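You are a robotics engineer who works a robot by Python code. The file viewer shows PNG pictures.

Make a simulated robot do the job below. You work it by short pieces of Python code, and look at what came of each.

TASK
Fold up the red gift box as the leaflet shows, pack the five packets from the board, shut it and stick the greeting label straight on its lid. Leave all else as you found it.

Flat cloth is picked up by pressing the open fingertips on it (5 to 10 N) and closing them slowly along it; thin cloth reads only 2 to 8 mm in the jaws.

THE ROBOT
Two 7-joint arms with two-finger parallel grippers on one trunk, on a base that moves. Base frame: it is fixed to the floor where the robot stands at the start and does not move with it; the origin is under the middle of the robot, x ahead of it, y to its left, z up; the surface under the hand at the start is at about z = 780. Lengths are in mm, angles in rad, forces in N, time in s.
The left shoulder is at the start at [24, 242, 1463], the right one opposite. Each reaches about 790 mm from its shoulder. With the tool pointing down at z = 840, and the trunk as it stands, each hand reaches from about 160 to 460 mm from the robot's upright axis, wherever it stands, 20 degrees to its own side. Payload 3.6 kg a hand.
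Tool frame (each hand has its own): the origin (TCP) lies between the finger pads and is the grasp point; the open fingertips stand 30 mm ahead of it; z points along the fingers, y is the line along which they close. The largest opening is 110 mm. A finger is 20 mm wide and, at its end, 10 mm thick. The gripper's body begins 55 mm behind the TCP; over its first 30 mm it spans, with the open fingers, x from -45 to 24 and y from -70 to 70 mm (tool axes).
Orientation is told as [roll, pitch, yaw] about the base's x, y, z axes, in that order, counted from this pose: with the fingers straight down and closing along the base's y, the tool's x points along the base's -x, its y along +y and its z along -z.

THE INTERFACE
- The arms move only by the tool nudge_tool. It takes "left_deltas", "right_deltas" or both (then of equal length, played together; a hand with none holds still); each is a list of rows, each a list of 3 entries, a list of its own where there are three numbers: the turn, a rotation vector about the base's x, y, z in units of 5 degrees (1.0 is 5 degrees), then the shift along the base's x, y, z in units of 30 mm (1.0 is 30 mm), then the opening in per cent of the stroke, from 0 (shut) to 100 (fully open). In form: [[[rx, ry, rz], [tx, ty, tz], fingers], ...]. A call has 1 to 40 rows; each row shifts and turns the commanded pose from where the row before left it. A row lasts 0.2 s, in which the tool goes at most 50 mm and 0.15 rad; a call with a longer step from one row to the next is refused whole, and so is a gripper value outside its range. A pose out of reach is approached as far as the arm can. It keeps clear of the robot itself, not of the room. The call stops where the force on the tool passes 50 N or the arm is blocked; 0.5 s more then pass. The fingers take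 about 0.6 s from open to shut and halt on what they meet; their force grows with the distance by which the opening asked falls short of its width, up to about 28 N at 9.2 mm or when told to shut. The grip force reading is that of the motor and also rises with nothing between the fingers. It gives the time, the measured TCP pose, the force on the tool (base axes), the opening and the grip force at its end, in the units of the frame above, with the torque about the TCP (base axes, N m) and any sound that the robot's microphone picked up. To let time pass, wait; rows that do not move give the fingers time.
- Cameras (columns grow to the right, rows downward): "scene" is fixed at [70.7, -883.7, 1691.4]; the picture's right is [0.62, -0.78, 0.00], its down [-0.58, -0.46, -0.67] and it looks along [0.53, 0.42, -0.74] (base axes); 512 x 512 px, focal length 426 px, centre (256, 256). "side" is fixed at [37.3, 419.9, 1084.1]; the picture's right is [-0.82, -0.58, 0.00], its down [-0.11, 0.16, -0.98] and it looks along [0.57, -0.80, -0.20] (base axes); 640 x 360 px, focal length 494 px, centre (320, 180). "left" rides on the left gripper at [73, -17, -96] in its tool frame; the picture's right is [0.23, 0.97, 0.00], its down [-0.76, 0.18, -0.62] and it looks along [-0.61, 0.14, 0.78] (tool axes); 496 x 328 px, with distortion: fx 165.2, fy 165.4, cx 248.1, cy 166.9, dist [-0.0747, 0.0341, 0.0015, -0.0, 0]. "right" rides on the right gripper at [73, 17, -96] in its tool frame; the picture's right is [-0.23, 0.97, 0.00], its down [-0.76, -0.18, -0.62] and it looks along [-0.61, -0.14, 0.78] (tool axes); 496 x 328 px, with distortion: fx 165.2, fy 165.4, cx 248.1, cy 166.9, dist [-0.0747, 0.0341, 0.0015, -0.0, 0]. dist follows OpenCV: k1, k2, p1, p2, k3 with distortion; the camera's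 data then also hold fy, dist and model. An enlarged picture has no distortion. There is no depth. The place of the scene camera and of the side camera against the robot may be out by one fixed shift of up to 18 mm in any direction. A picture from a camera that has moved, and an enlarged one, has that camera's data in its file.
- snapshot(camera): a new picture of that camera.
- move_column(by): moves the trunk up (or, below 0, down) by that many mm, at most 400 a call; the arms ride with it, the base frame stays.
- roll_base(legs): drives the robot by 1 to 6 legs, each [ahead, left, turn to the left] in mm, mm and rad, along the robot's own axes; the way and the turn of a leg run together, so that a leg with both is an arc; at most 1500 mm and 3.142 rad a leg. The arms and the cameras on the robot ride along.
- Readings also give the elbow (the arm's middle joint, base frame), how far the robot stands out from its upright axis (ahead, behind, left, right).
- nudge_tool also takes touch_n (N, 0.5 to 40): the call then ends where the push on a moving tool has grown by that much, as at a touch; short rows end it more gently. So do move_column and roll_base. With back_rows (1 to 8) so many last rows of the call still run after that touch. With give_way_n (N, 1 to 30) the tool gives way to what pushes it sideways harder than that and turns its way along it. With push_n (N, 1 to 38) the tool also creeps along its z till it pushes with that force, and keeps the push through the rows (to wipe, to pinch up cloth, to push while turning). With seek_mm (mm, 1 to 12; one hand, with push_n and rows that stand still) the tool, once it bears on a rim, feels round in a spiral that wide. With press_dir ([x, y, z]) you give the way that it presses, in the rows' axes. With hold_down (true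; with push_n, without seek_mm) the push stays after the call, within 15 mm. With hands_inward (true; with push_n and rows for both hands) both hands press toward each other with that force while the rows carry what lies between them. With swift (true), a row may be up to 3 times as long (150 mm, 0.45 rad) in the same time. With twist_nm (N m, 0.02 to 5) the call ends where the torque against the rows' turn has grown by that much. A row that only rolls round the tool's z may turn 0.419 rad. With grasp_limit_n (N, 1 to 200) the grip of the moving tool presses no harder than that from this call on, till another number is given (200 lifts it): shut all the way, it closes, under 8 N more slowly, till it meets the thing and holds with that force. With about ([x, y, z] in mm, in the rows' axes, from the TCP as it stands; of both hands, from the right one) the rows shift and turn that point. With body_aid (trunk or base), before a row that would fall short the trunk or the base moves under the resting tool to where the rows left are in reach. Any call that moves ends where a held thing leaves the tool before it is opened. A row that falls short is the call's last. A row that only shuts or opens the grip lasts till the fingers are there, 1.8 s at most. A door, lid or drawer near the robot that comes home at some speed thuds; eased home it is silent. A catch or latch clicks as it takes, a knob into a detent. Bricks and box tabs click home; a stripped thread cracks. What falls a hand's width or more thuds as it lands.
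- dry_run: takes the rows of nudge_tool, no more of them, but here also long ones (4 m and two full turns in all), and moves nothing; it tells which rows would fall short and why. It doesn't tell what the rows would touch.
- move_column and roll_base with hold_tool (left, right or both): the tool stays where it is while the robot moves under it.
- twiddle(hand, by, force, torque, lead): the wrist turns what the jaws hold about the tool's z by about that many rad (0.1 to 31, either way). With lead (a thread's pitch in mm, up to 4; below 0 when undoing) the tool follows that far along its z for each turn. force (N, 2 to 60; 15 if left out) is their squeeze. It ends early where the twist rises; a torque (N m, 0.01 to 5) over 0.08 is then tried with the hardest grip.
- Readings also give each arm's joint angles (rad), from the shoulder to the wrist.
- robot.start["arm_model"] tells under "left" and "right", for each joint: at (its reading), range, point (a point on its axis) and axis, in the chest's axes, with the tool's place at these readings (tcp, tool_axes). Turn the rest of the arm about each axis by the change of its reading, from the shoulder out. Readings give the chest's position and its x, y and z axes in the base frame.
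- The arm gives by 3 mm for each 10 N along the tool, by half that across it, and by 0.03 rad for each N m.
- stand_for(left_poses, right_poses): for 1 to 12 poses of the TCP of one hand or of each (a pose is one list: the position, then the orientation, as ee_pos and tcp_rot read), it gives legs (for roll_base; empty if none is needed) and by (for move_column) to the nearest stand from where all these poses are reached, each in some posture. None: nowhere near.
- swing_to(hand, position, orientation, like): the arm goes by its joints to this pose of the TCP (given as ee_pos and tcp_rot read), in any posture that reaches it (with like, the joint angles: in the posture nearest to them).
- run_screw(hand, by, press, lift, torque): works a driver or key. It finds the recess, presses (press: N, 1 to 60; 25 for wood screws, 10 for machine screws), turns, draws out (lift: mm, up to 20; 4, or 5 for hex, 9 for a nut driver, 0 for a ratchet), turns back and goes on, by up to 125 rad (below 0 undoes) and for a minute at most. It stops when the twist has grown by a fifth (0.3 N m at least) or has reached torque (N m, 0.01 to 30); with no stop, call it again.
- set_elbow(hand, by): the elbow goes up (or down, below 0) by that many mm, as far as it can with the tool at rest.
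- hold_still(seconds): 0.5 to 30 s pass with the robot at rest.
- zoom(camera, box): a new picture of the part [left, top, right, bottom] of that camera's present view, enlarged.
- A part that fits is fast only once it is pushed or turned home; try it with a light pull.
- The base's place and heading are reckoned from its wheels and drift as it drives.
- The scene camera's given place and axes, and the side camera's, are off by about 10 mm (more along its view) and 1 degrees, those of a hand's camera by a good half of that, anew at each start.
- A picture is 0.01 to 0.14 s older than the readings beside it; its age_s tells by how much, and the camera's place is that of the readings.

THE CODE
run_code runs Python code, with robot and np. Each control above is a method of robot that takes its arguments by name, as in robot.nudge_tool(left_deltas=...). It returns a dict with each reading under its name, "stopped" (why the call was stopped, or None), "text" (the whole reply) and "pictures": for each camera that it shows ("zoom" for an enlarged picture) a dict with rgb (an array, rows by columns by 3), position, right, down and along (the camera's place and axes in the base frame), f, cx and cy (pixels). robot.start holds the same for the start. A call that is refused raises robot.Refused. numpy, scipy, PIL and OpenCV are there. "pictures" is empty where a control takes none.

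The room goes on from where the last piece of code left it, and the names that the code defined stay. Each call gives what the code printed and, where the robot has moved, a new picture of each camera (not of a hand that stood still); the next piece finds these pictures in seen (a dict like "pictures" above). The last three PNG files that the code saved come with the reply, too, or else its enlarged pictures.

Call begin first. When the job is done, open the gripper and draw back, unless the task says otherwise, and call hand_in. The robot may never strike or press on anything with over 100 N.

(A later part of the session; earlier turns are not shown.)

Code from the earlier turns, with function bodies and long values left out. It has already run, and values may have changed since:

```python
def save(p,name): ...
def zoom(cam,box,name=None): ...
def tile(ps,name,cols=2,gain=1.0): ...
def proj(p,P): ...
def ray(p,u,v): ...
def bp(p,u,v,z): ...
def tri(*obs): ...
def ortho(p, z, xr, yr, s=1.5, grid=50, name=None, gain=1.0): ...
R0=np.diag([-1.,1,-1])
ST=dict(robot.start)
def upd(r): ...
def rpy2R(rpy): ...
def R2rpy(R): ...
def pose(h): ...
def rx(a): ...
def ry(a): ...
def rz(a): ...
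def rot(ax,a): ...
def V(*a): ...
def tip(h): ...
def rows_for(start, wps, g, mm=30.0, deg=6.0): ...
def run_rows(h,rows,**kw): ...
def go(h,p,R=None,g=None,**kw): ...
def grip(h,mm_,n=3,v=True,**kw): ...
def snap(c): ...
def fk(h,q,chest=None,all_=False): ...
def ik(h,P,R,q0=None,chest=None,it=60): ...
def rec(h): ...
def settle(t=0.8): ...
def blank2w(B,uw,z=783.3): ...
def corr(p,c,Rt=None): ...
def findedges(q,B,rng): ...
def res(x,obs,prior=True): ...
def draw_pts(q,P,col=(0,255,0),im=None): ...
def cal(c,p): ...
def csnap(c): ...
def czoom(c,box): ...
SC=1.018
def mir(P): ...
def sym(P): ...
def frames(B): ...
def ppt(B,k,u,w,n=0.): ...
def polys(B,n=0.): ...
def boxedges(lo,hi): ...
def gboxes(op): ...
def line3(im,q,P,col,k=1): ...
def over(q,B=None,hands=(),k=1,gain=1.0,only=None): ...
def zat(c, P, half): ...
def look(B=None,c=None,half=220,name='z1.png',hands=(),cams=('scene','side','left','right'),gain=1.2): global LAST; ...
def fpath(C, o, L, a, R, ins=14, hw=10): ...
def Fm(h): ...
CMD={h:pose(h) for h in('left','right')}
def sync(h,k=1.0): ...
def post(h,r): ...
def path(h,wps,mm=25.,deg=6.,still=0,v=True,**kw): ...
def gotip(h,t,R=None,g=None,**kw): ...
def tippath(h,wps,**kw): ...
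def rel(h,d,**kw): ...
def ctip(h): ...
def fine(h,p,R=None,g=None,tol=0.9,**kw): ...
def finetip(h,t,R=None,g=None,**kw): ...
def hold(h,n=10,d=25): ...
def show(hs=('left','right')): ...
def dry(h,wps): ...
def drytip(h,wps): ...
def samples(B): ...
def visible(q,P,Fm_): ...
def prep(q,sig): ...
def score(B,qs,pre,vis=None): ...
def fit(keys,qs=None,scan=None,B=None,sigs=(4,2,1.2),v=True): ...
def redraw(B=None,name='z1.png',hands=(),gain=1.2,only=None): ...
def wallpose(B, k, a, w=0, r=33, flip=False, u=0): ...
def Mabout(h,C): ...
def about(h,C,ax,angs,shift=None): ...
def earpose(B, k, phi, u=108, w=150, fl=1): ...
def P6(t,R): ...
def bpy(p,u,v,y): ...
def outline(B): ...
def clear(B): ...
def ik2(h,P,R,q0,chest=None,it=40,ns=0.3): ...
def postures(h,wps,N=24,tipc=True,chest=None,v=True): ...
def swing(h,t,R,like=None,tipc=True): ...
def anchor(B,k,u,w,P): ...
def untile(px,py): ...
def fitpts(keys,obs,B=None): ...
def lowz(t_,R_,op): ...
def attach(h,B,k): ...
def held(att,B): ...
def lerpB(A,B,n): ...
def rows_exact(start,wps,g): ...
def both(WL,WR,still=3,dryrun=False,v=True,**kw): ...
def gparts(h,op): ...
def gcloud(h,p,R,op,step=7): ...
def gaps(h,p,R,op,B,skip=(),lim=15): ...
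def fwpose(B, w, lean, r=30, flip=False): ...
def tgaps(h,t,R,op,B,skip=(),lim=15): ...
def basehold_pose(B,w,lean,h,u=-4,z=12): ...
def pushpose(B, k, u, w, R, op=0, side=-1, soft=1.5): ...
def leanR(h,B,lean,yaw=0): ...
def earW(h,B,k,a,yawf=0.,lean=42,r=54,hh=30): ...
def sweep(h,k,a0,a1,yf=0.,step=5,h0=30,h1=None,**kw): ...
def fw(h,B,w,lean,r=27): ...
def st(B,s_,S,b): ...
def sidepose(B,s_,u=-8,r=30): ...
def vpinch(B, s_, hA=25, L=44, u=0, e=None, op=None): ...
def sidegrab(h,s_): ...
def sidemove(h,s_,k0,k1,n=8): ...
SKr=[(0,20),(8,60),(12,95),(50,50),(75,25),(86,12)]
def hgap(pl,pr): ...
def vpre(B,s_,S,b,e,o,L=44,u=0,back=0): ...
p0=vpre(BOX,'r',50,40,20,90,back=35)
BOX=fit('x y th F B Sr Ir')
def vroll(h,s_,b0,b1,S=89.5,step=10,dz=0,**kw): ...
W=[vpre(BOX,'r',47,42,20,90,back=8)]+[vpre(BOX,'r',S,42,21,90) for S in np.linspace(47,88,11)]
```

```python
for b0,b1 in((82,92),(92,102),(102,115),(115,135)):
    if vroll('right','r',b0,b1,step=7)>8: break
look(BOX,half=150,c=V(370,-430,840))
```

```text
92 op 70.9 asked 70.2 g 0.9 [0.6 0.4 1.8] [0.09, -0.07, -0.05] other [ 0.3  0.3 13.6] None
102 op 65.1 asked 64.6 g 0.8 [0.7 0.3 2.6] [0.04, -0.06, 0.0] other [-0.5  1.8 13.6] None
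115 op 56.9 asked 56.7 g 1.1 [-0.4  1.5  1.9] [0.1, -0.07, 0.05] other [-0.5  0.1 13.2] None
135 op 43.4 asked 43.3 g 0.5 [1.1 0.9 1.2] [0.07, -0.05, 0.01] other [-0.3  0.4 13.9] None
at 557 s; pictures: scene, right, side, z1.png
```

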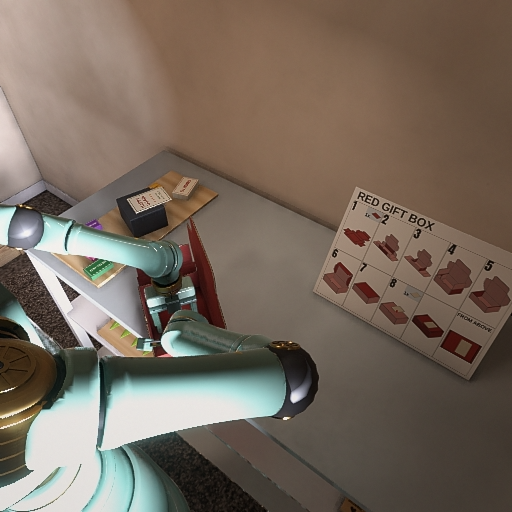

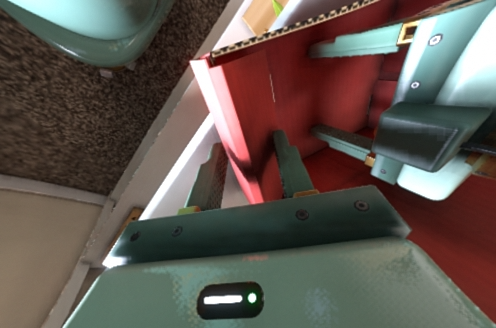

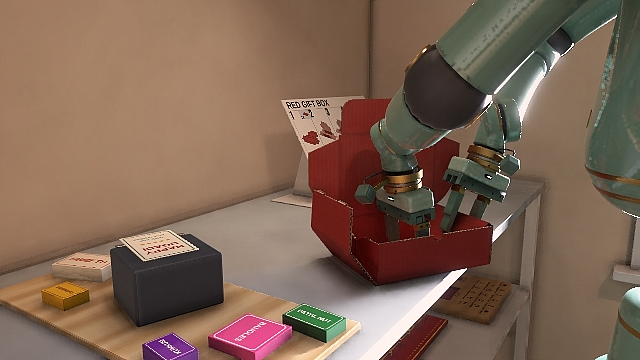

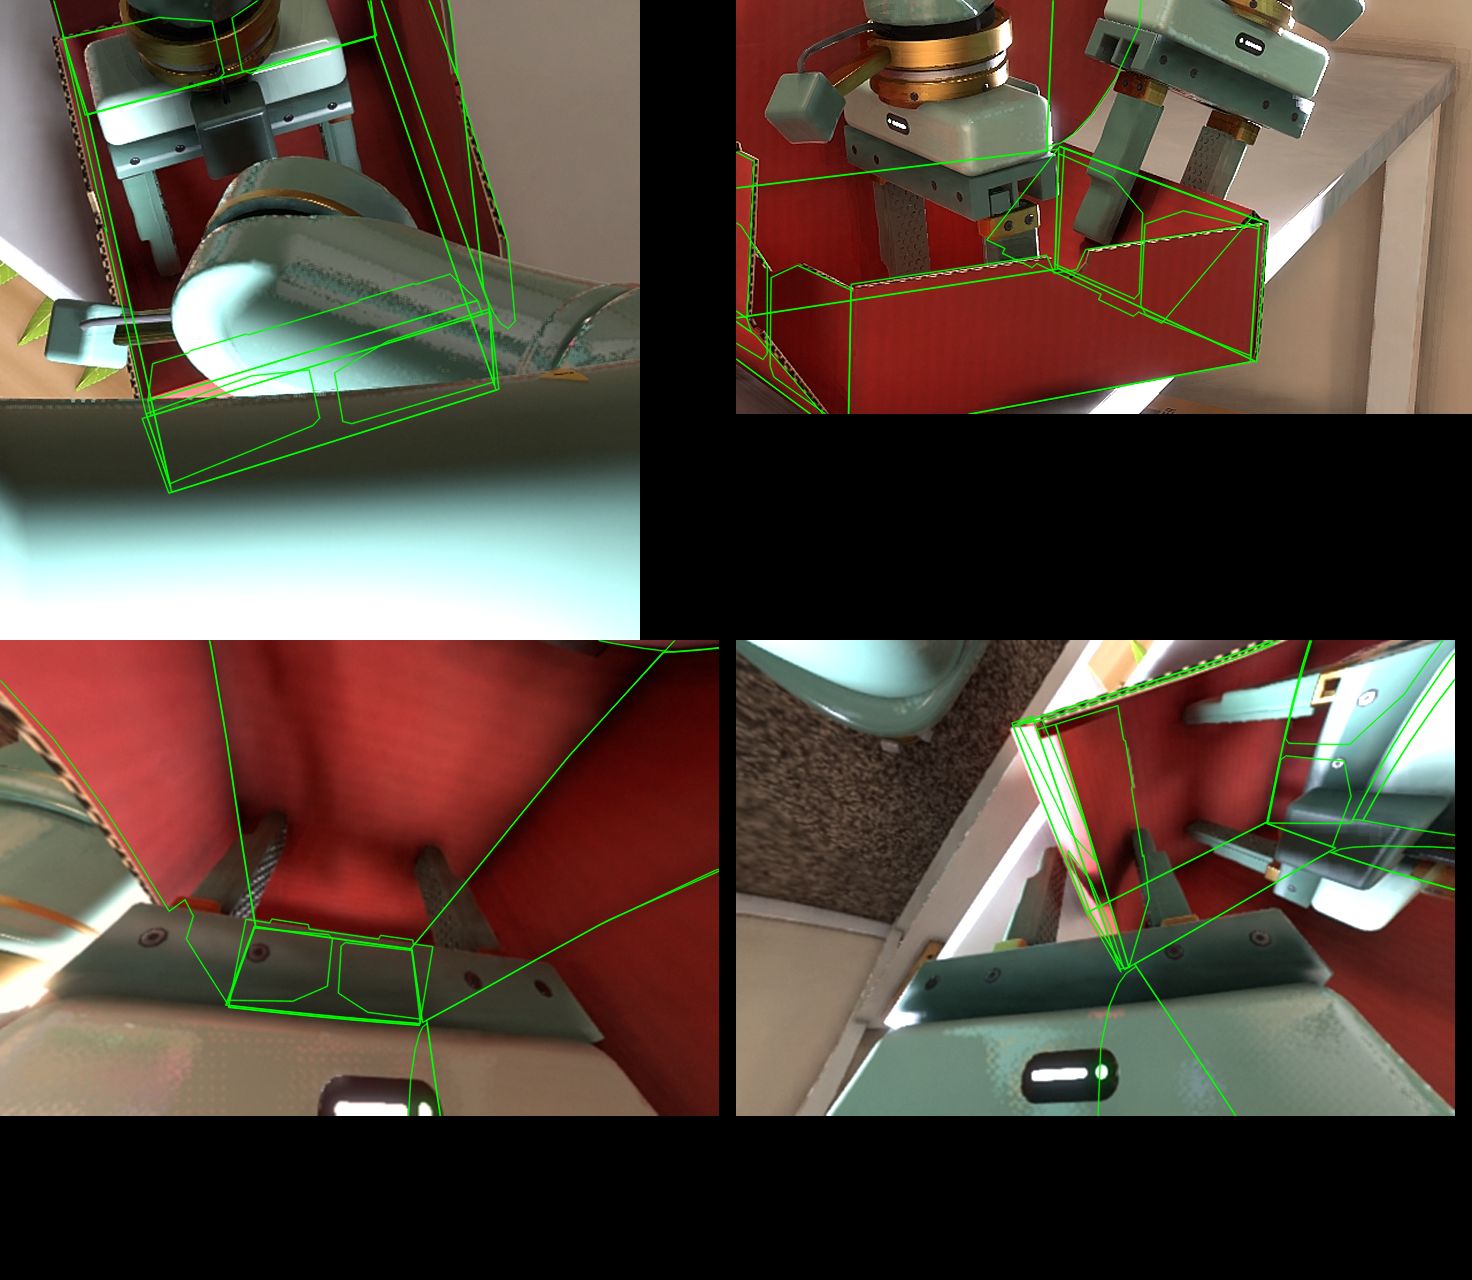

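```python
for b0,b1 in((135,155),(155,165),(165,172),(172,180)):
    if vroll('right','r',b0,b1,step=7)>10: break
print(ST['text'][-600:])
look(BOX,half=150,c=V(370,-430,840));redraw(None)
```

```text
155 op 28.7 asked 28.8 g 0.7 [2.5 1.4 1.9] [0.06, -0.1, 0.0] other [-0.1  0.4 14.6] None
165 op 21.2 asked 21.3 g 1.1 [1.  1.2 1.3] [0.05, -0.01, 0.03] other [-0.1  0.3 14.1] None
172 op 16.5 asked 16.0 g 1.2 [-0.2  2.1  1.8] [0.07, -0.06, 0.04] other [ 0.1  0.8 13.5] None
180 op 10.6 asked 9.8 g 4.4 [2.5 5.  0.3] [0.05, -0.01, 0.09] other [-0.6  0.1 13.7] None
t: [0.032, 0.002, -0.549]
right_force: [2.5, 5.0, 0.3]
right_mean force: [2.05, 4.27, -0.2]
right_moment: [0.05, -0.01, 0.09]
right_opening: 10.6
right_grip_force: 4.4
right_joint angles: [1.316, 0.325, -2.175, 1.663, 1.395, -1.065, 2.426]
right_elbow: [324.2, -677.1, 1207.7]
right joints allow a turn about the tool's z of: [0.524, -5.411]
trunk travel left (down, up): [-430.0, 334.0]
robot x, y, heading: [-0.7, -359.3, -0.0]
stands out: [476.0, 274.0, 336.0, 391.0]
chest position: [22.1, -357.9, 1316.8]
chest axes: [[0.9984, -0.0013, -0.0561], [0.0013, 1.0, -0.0003], [0.0561, 0.0003, 0.9984]]
at 563 s; pictures: scene, right, side, z1.png
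```

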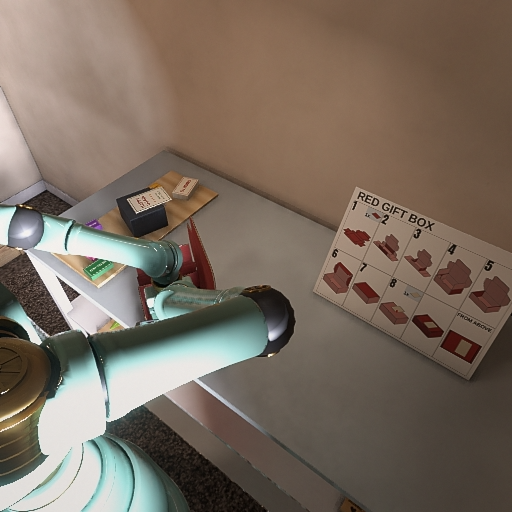

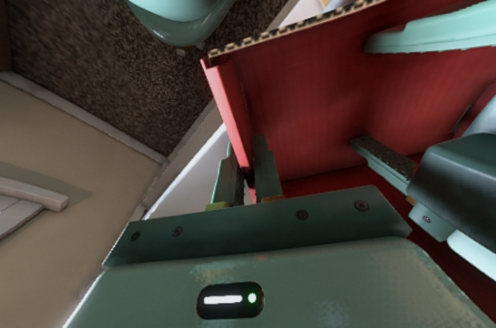

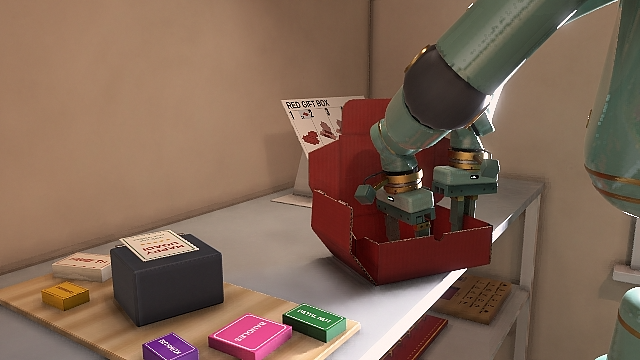

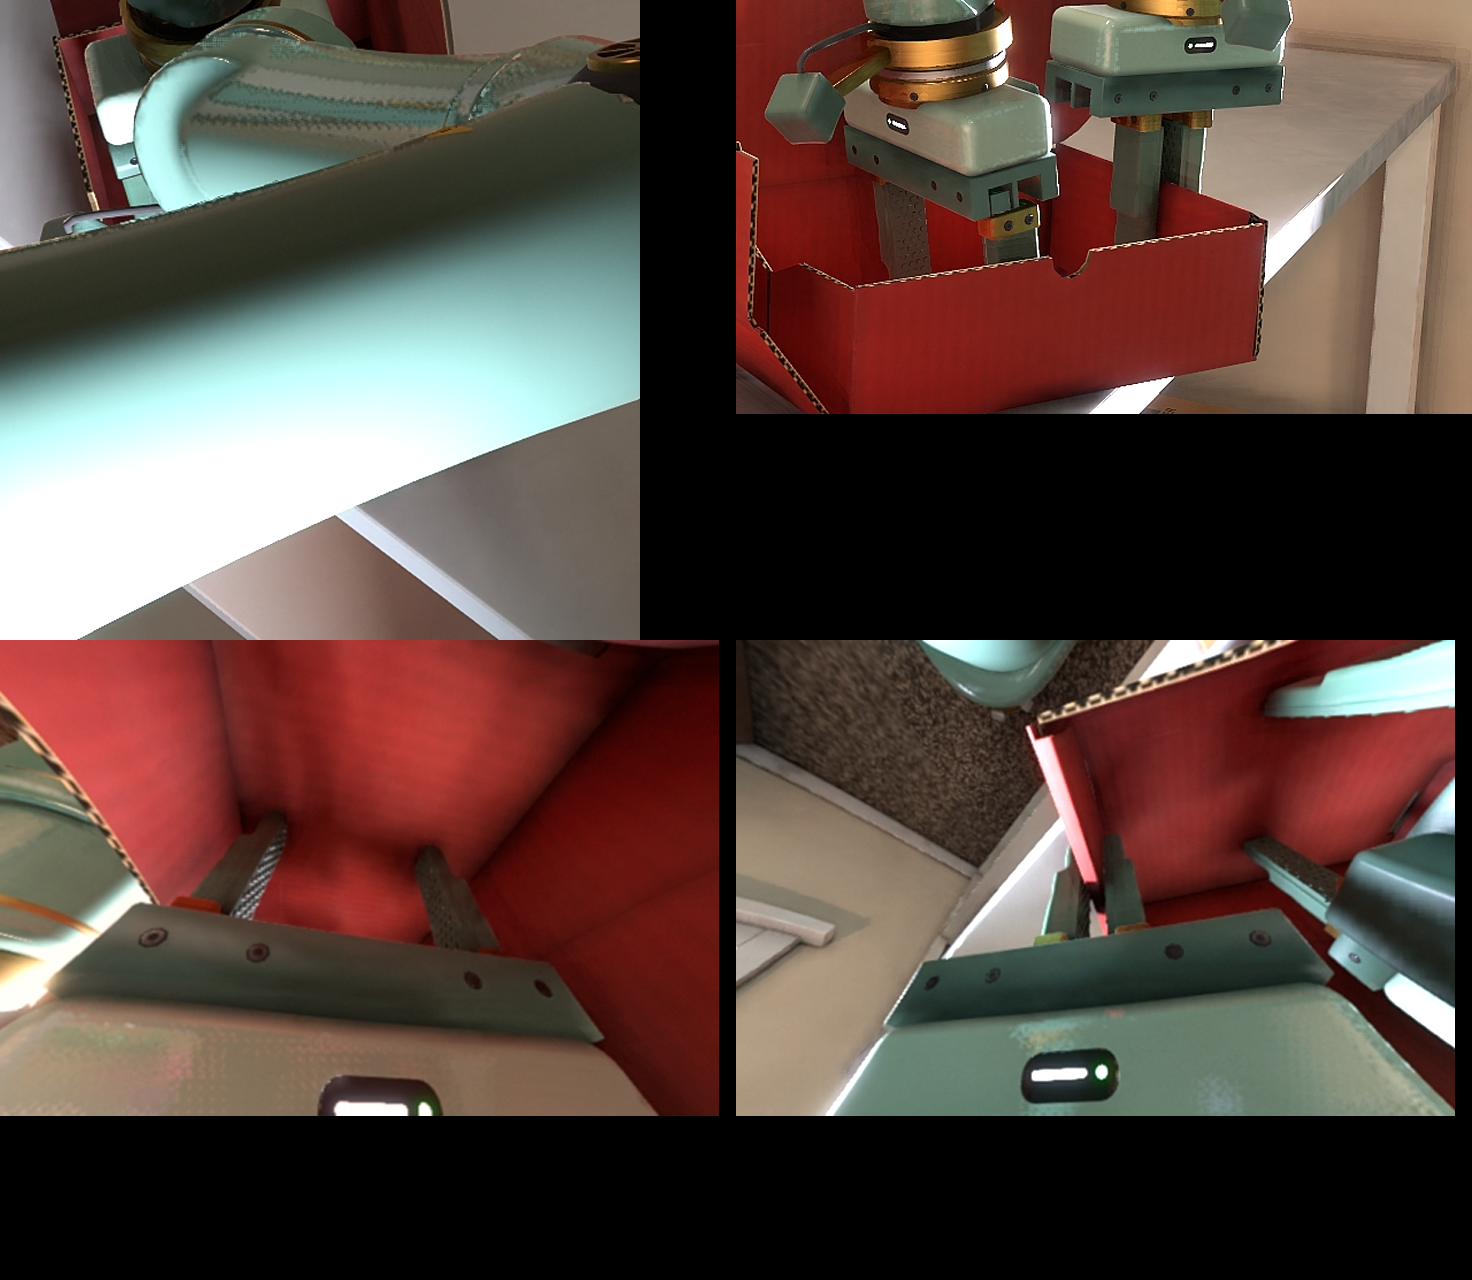

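```python
for g in (6.5,3,0):
    r=grip('right',g,n=3);print([k for k in r.keys() if 'sound' in k or 'hear' in k],[l for l in r['text'].split('\n') if ':' not in l or 'click' in l or 'sound' in l])
    if 'click' in r['text']: break
```

```text
R tip [ 351.7 -446.8  806.1] rpy [  1.3   0.  -31.3] F [3.9 3.6 0.7] M [-0.19, 0.2, 0.15] op 9.4 g 12.0 
[] []
R tip [ 353.1 -446.1  806.2] rpy [  1.    0.1 -31.4] F [4.4 4.1 0.2] M [-0.32, 0.36, 0.19] op 9.0 g 17.6 
[] []
R tip [ 353.  -446.4  806.2] rpy [  0.5   0.1 -31.1] F [ 2.7  4.6 -0.4] M [-0.62, 0.29, 0.26] op 8.3 g 27.8 
[] []
at 566 s; pictures: scene, side
```

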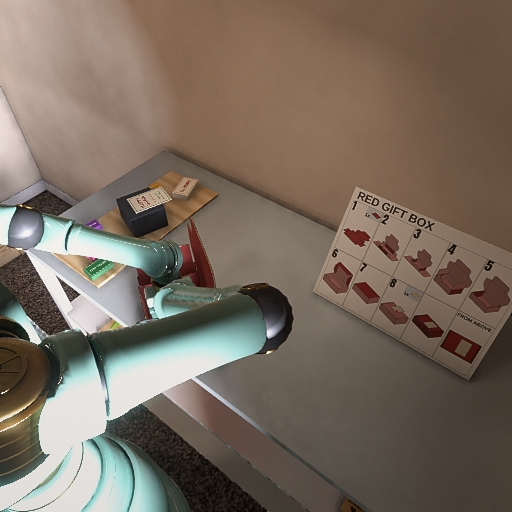

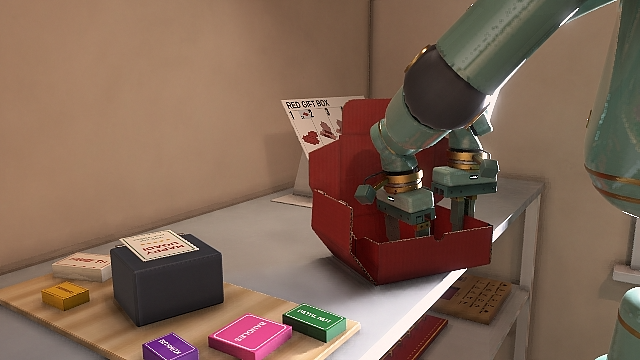

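```python
for g in (6,12,20,32):
    r=grip('right',g,n=3)
print(r['text'])
q=csnap('right');q1=czoom('right',[190,40,340,140]);q2=zat('side',ppt(BOX,'base',0,-105)+[0,0,50],90)
tile([over(q,None,k=1.45,gain=1.3),over(q1,None,k=1.45,gain=1.6),over(q2,None,k=1.15,gain=1.4)],'z1.png')
```

```text
R tip [ 353.  -446.4  806.2] rpy [  0.5  -0.1 -30.8] F [3.1 1.1 0.4] M [-0.06, 0.08, 0.07] op 8.9 g 7.9 
R tip [ 352.  -446.8  807. ] rpy [  0.4  -0.1 -31.1] F [ 2.1  1.6 -0.5] M [0.06, -0.04, 0.02] op 12.5 g 1.1 
R tip [ 352.  -448.8  807.6] rpy [  0.5  -0.1 -31.1] F [0.8 0.9 0.3] M [0.04, 0.02, -0.03] op 20.4 g 0.5 
R tip [ 352.5 -448.4  807.6] rpy [  0.5  -0.1 -31.1] F [0.7 0.6 0.5] M [0.01, 0.02, -0.03] op 31.8 g 0.5 
clock: 569.6
left_ee_pos: [409.6, -340.5, 813.6]
left_tcp_rot: [0.001, -0.139, -2.112]
left_force: [-0.9, 0.0, 14.3]
left_mean force: [-1.43, 0.27, 14.08]
left_still pressing with: 14
left_moment: [0.16, 0.13, -0.09]
left_opening: 79.1
left_grip_force: 0.1
left_joint angles: [0.778, 0.154, -1.293, 1.173, 1.333, -1.531, -0.703]
left_elbow: [254.1, -98.8, 1088.5]
right_ee_pos: [352.3, -448.6, 837.6]
right_tcp_rot: [0.009, -0.002, -0.542]
right_force: [0.7, 0.6, 0.5]
right_mean force: [0.2, 0.65, 0.14]
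right_moment: [0.01, 0.02, -0.03]
right_opening: 31.8
right_grip_force: 0.5
right_joint angles: [1.319, 0.312, -2.176, 1.651, 1.422, -1.082, 2.417]
right_elbow: [323.9, -673.7, 1208.7]
right joints allow a turn about the tool's z of: [0.524, -5.411]
trunk travel left (down, up): [-430.0, 333.0]
robot x, y, heading: [-0.7, -359.3, -0.0]
stands out: [476.0, 274.0, 336.0, 387.0]
chest position: [21.8, -358.3, 1316.8]
chest axes: [[0.9984, -0.0014, -0.0559], [0.0014, 1.0, 0.0], [0.0559, -0.0001, 0.9984]]
at 570 s; pictures: scene, right, side, z1.png
```

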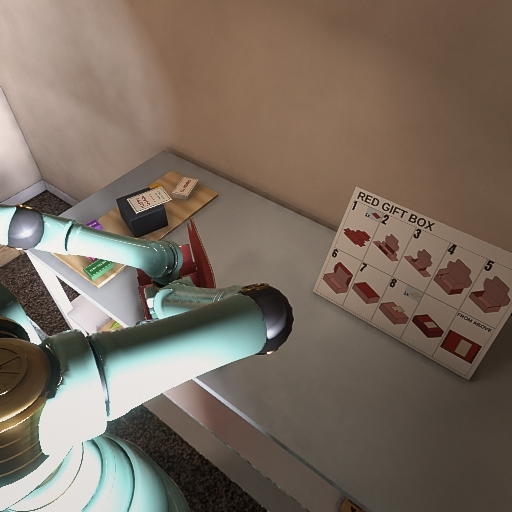

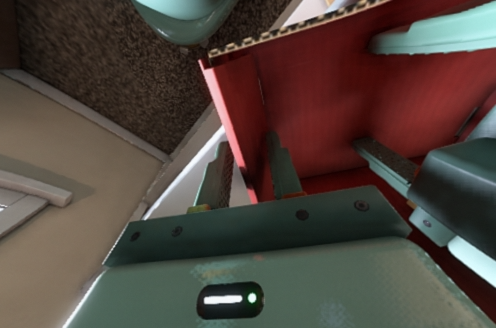

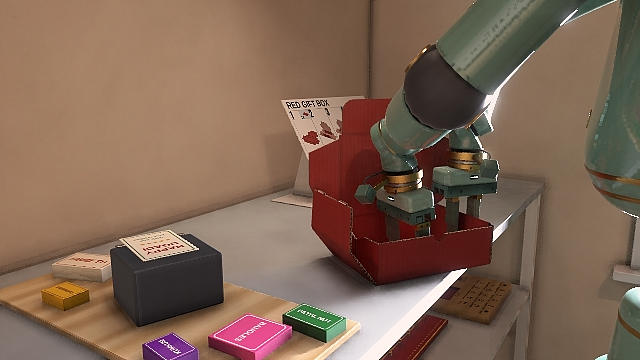

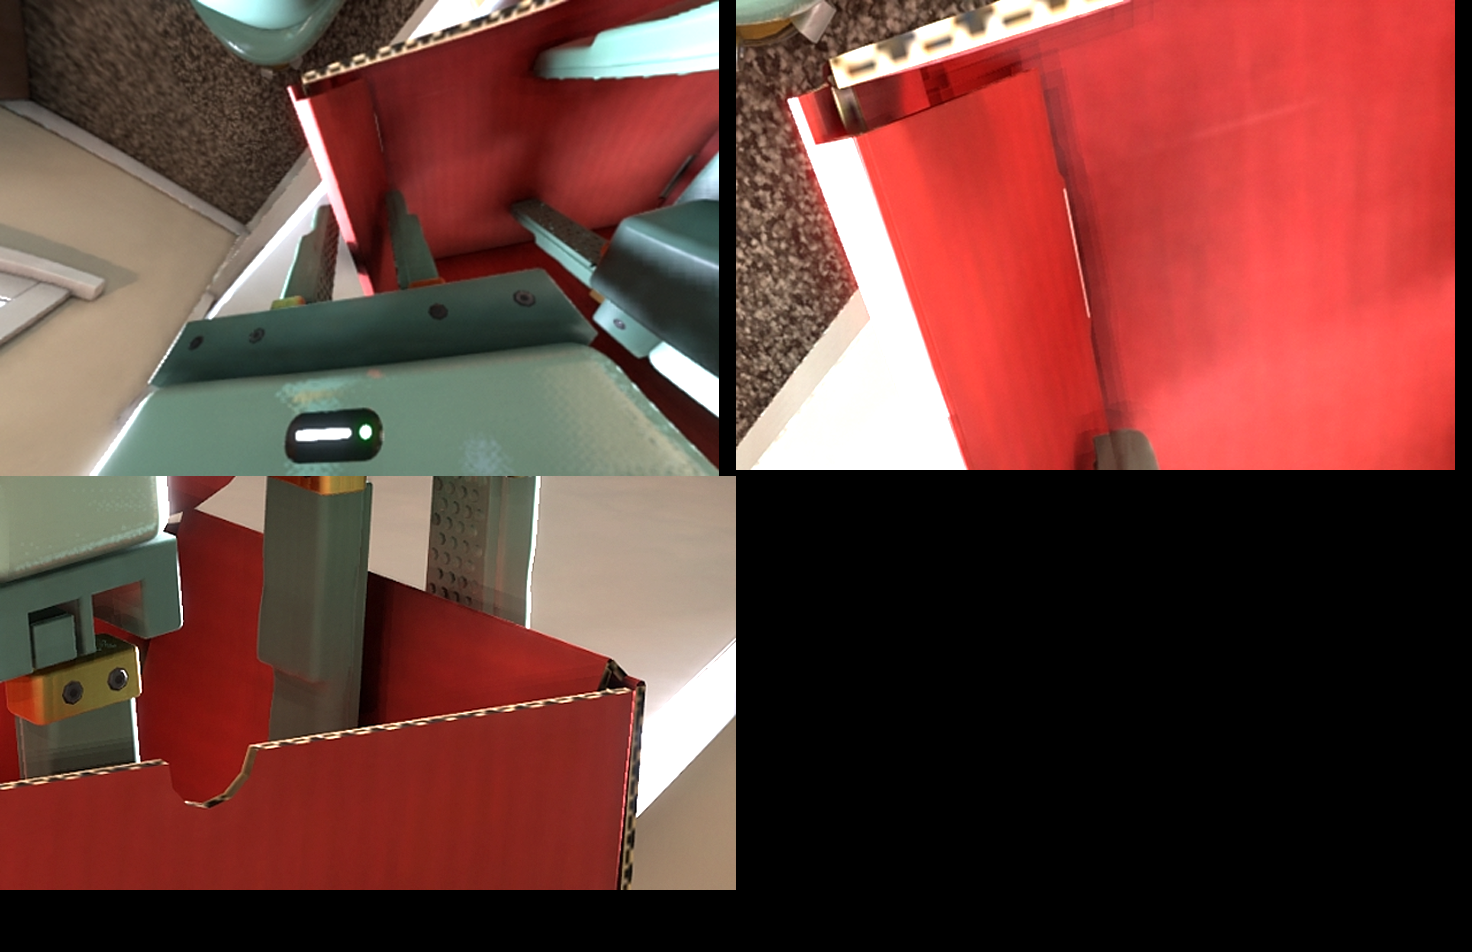

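```python
Hr=ppt(BOX,'base',-74,-108)+[0,0,68]
ims=[over(zat('side',Hr,30),None,gain=1.6)]
for g in (20,12,6,0): grip('right',g,n=2,v=False)
show('right');ims.append(over(zat('side',Hr,30),None,gain=1.6))
for i in range(5):
    r=rel('right',[0,0,-2],still=4)
    if 'click' in r['text'] or Fm('right')[2]>27: break
ims.append(over(zat('side',Hr,30),None,gain=1.6));ims.append(over(czoom('right',[190,40,340,140]),None,gain=1.5))
tile(ims,'z1.png')
```

```text
R tip [ 351.4 -447.9  805.7] rpy [  0.6   0.2 -31.2] F [ 3.4  0.1 -3. ] M [-0.39, 0.5, 0.24] op 8.5 g 27.9 
R tip [ 351.4 -447.9  805.6] rpy [  0.6   0.2 -31.1] F [2.5 0.7 1.7] M [-0.5, 0.42, 0.21] op 8.4 g 28.3 
R tip [ 351.4 -447.9  805.6] rpy [  0.6   0.2 -31.1] F [0.5 0.9 8. ] M [-0.57, 0.44, 0.23] op 8.4 g 28.2 
R tip [ 351.3 -447.9  805.6] rpy [  0.5   0.2 -31.1] F [ 1.1 -1.3 12.2] M [-0.51, 0.45, 0.25] op 8.4 g 28.2 
R tip [ 351.3 -447.9  805.6] rpy [  0.6   0.1 -31.1] F [ 0.3 -1.1 19.7] M [-0.57, 0.5, 0.23] op 8.4 g 28.3 
note: off by [-0.2  1.1  8.8]
R tip [ 351.3 -447.8  805.6] rpy [  0.6   0.1 -31.1] F [-0.1 -1.7 20.9] M [-0.54, 0.53, 0.29] op 8.4 g 28.3
at 584 s; pictures: scene, right, side, z1.png
```

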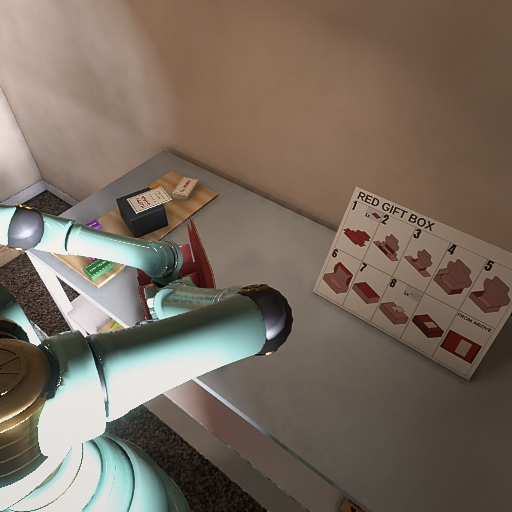

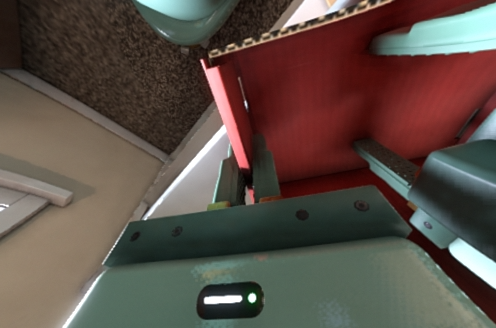

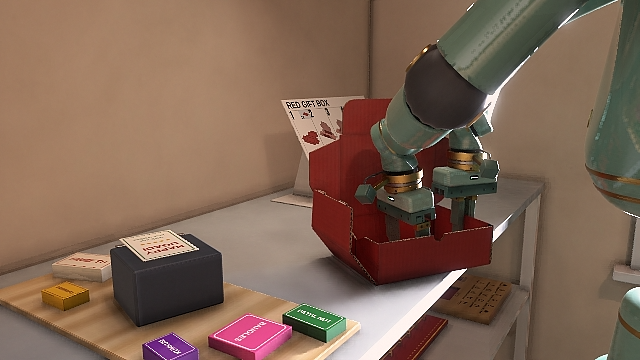

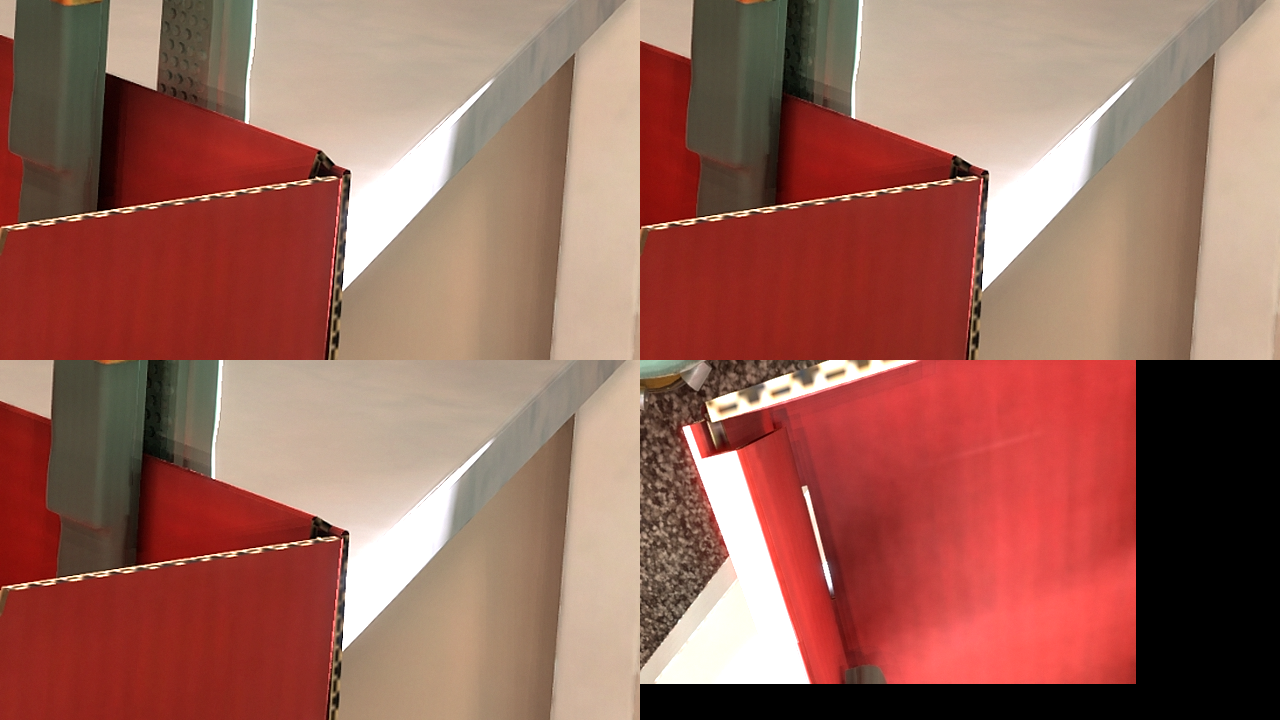

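```python
rel('right',[0,0,9],still=3,v=False)
for g in (8,20,35,50,64): grip('right',g,n=2,v=False)
sync('right');rel('right',[-3,-5,70],still=2,v=False)
Rv=CMD['right'][1]
gotip('right',V(300,-560,880),vpre(BOX,'r',90,40,40,30)[1],0,still=2,v=False)
BOX.update(Sr=78,mr=45,Ir=90)
look(BOX,half=130,c=V(360,-440,830));B2=fit('x y th F B Sr mr Ir',scan={'Sr':(60,92),'Ir':(60,120)});redraw(B2)
```

```text
{'x': 408.9, 'y': -355.2, 'th': -31.5, 'F': 91.2, 'B': 88.9, 'Sr': 95.2, 'mr': 45.8, 'Ir': 74.6} 577
at 593 s; pictures: scene, right, side, z1.png
```

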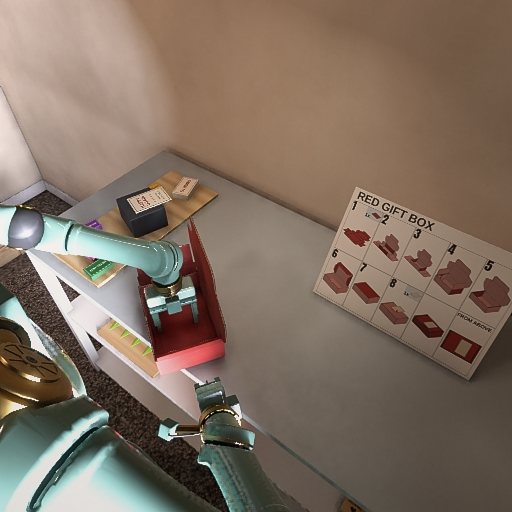

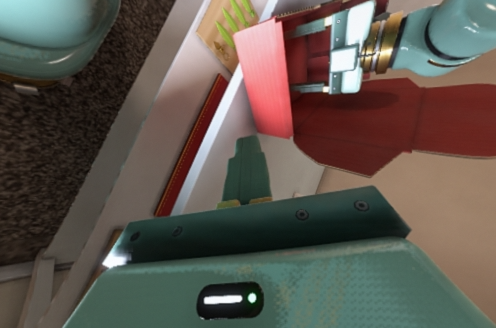

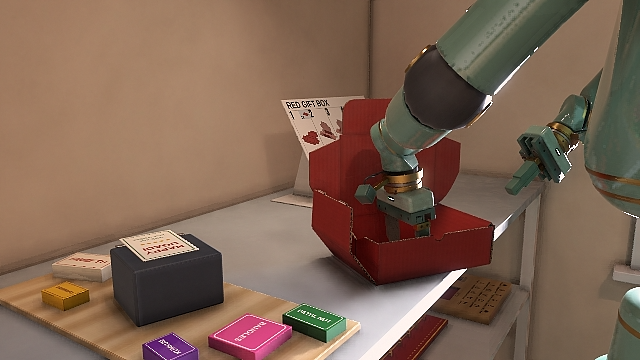

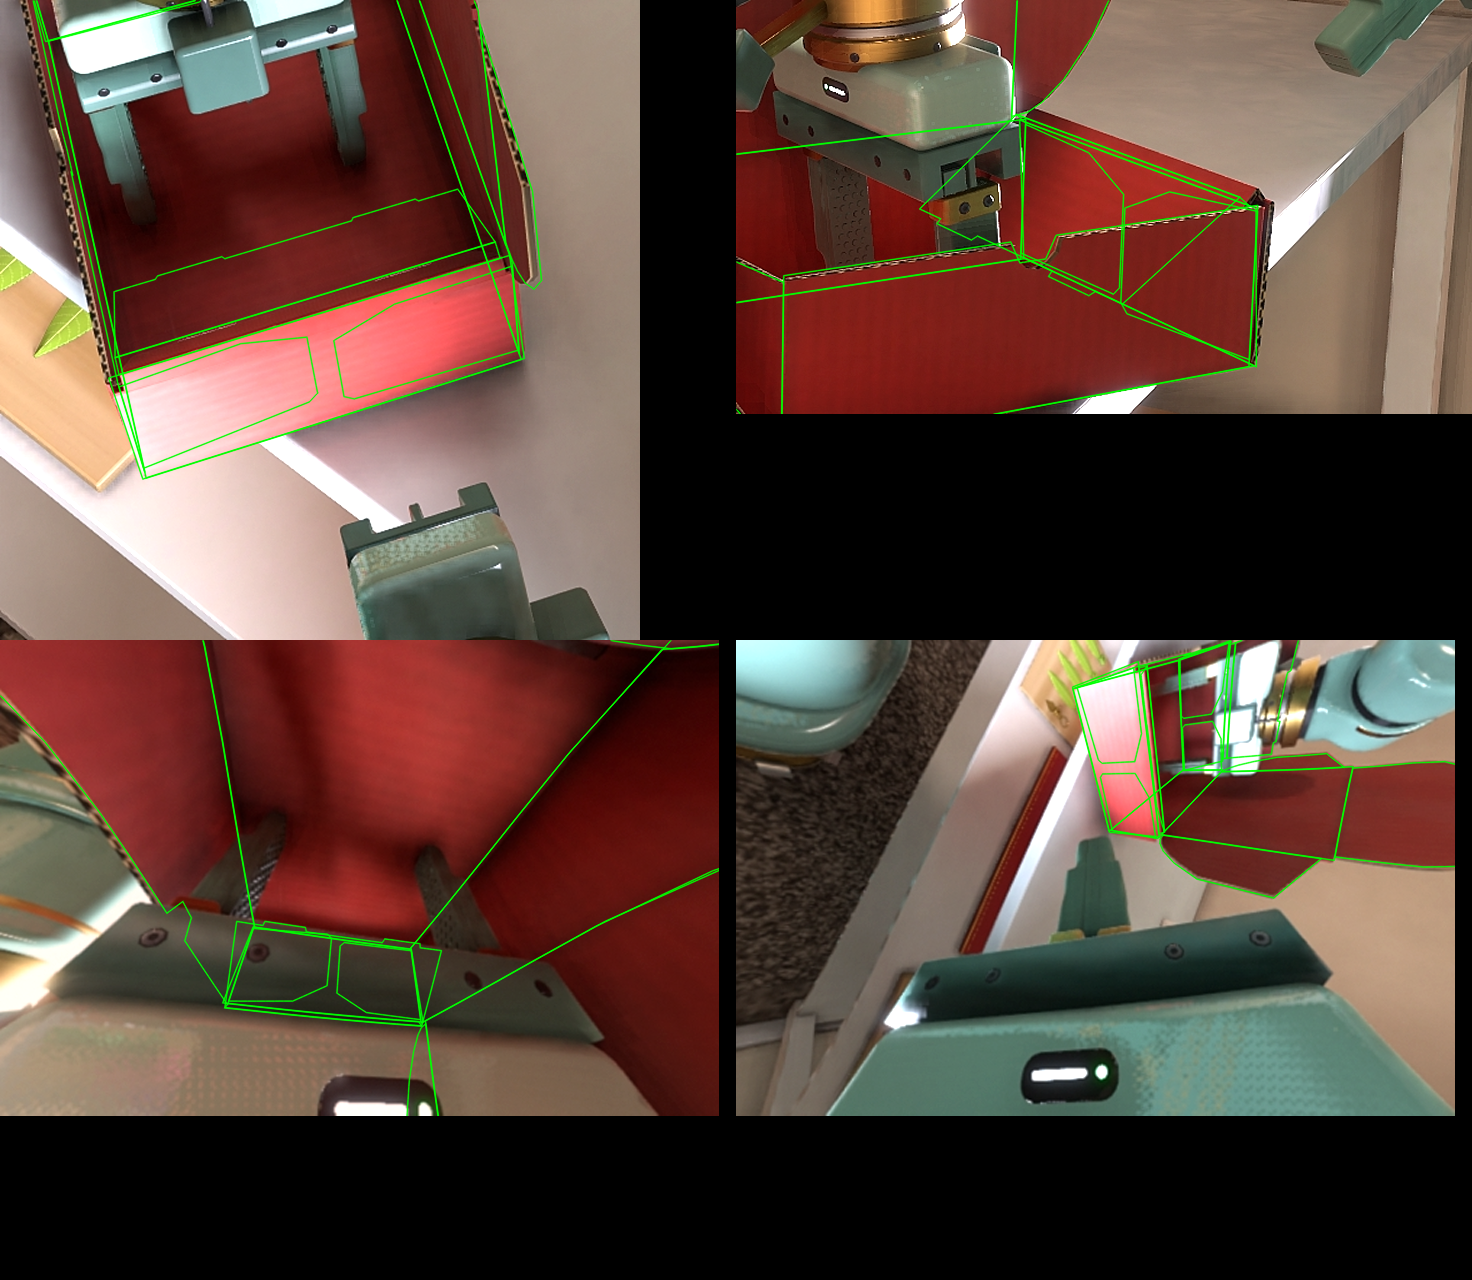

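```python
BOX.update(x=409,y=-355,th=-31.5,F=90.5,B=89,Sr=87,mr=50,Ir=110)
BOX=fitpts('Sr mr Ir',[('Sr',-77.3,-180,1270,204),('Ir',-73.3,-186.5,1256,191),('Ir',-53,-253.5,185,340),('Ir',-27,-253.5,237,323),('Sr',-77.3,-180,114,400),('Sr',77.3,-180,512,272)])
redraw(BOX)
Rv=vpinch(st(BOX,'r',90,180),'r')[1];Rv=rz(BOX['th'])@R0
ap=ppt(BOX,'Ir',0,-186.5);print(ap,ppt(BOX,'base',0,-112))
gotip('right',ap+[-10,-20,45],Rv,0,v=False);finetip('right',ap+[0,0,12]-rz(BOX['th'])@V(0,1,0),Rv)
rel('right',[0,0,-20],touch_n=3,mm=3)
Hr=ppt(BOX,'base',-50,-108)+[0,0,68]
ims=[over(zat('side',Hr,30),None,gain=1.6),over(czoom('right',[170,30,350,150]),None,gain=1.5)];tile(ims,'z2.png')
```

```text
{'Sr': 87.9, 'mr': 45.1, 'Ir': 99.9} rms 2.9
[ 350.5 -450.5  855.7] [ 349.4 -452.2  781.7]
R tip [ 350.7 -451.6  855.7] rpy [  0.2   0.1 -31.5] F [ 0.7 -0.7  0.8] M [0.03, 0.02, 0.01] op 0.0 g 20.4 STOP: stopped in row 6 (right hand): the force on the tool changed by as muc
at 601 s; pictures: scene, right, side, z1.png, z2.png
```

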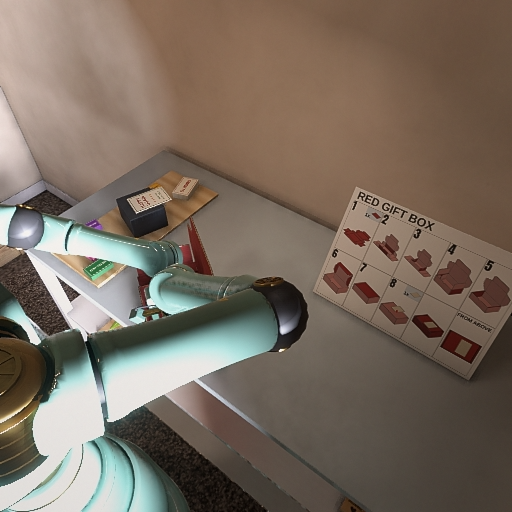

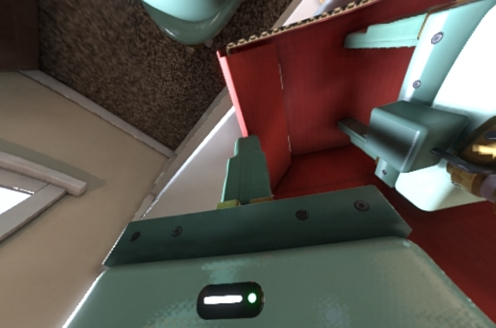

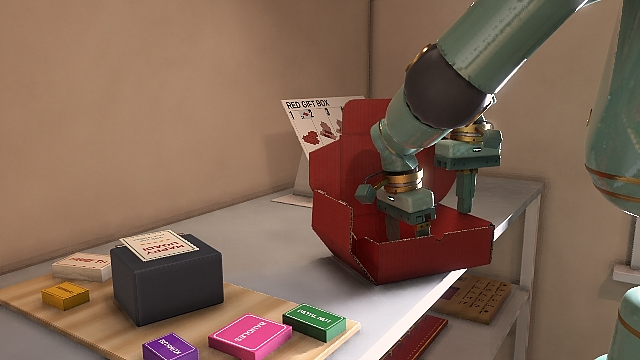

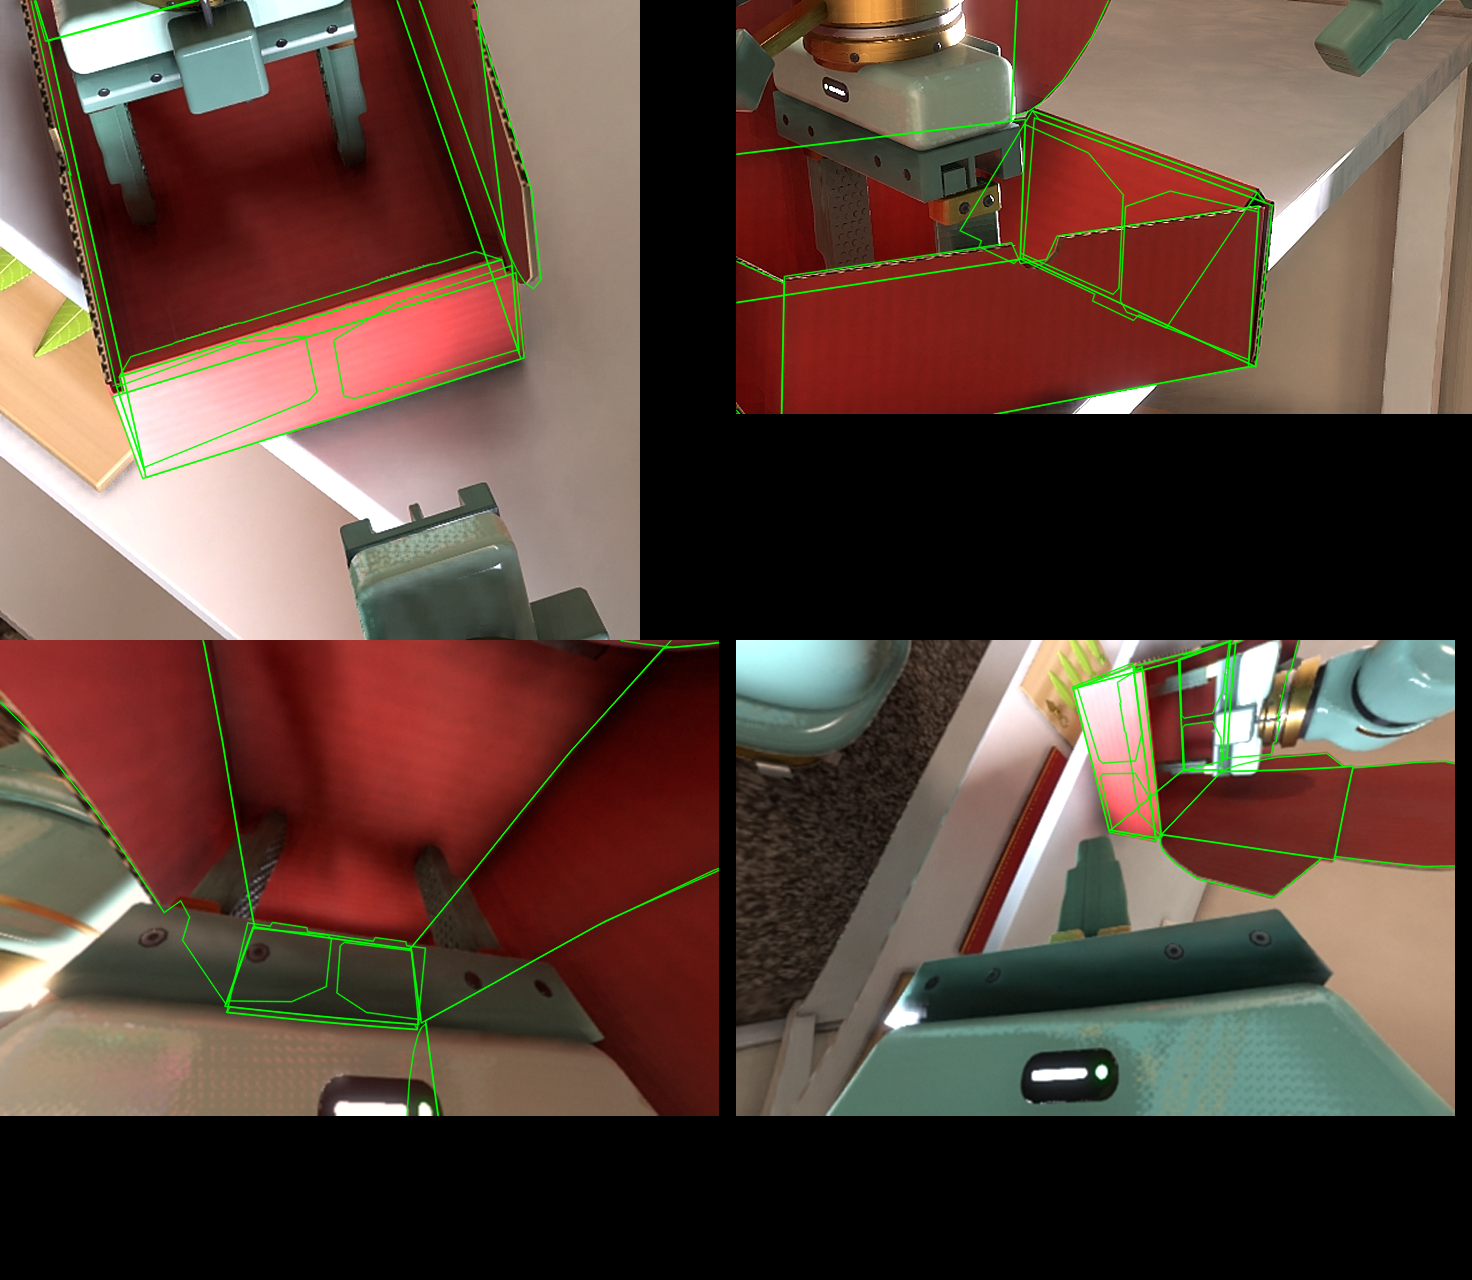

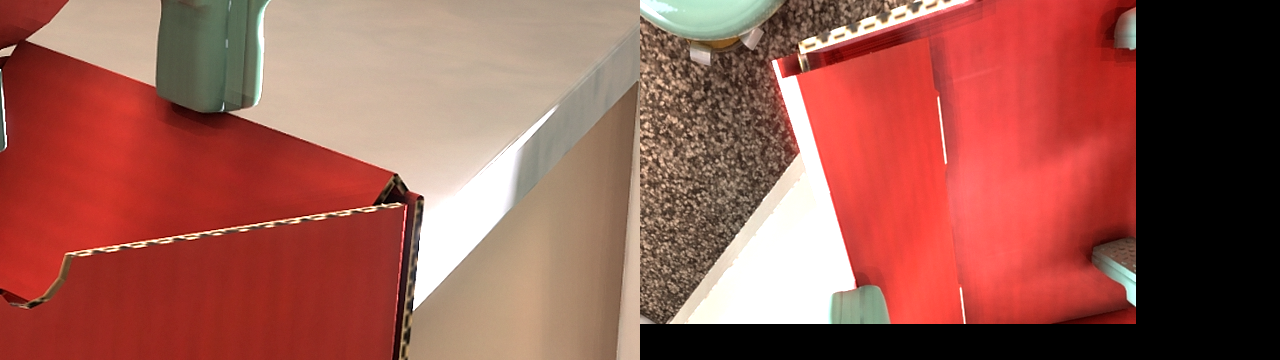

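```python
inw=rz(BOX['th'])@V(0,1,0)
for i in range(8):
    r=rel('right',V(0,0,-2)+inw*(1.2 if i<4 else 0),still=4,v=False);print(tip('right'),Fm('right'),ST['right_moment'])
    if 'click' in r['text'] or Fm('right')[2]>24: break
ims=[over(zat('side',Hr,30),None,gain=1.6),over(czoom('right',[170,30,350,150]),None,gain=1.5)];tile(ims,'z2.png')
```

```text
[ 351.1 -450.5  854.9] [ 1.1 -1.8  4.5] [-0.07, -0.05, -0.02]
[ 351.3 -450.8  855.3] [ 2.2 -2.7  7.8] [-0.03, 0.06, 0.04]
[ 352.8 -448.1  854.5] [ 3.3 -1.4 11.8] [-0.02, -0.03, -0.02]
[ 352.9 -446.2  853.1] [ 2.6 -1.8 13.6] [0.0, 0.04, 0.04]
[ 353.1 -446.9  852.1] [ 3.5 -2.  14.9] [0.01, 0.0, 0.01]
note: off by [-0.1  0.7  8.3]
[ 353.2 -446.7  852. ] [ 1.  -2.1 20.7] [0.04, 0.18, 0.06]
note: off by [-0.   0.9 10.3]
[ 353.3 -446.5  852. ] [-0.4 -3.9 25.8] [-0.1, -0.05, -0.03]
at 609 s; pictures: scene, right, side, z2.png
```

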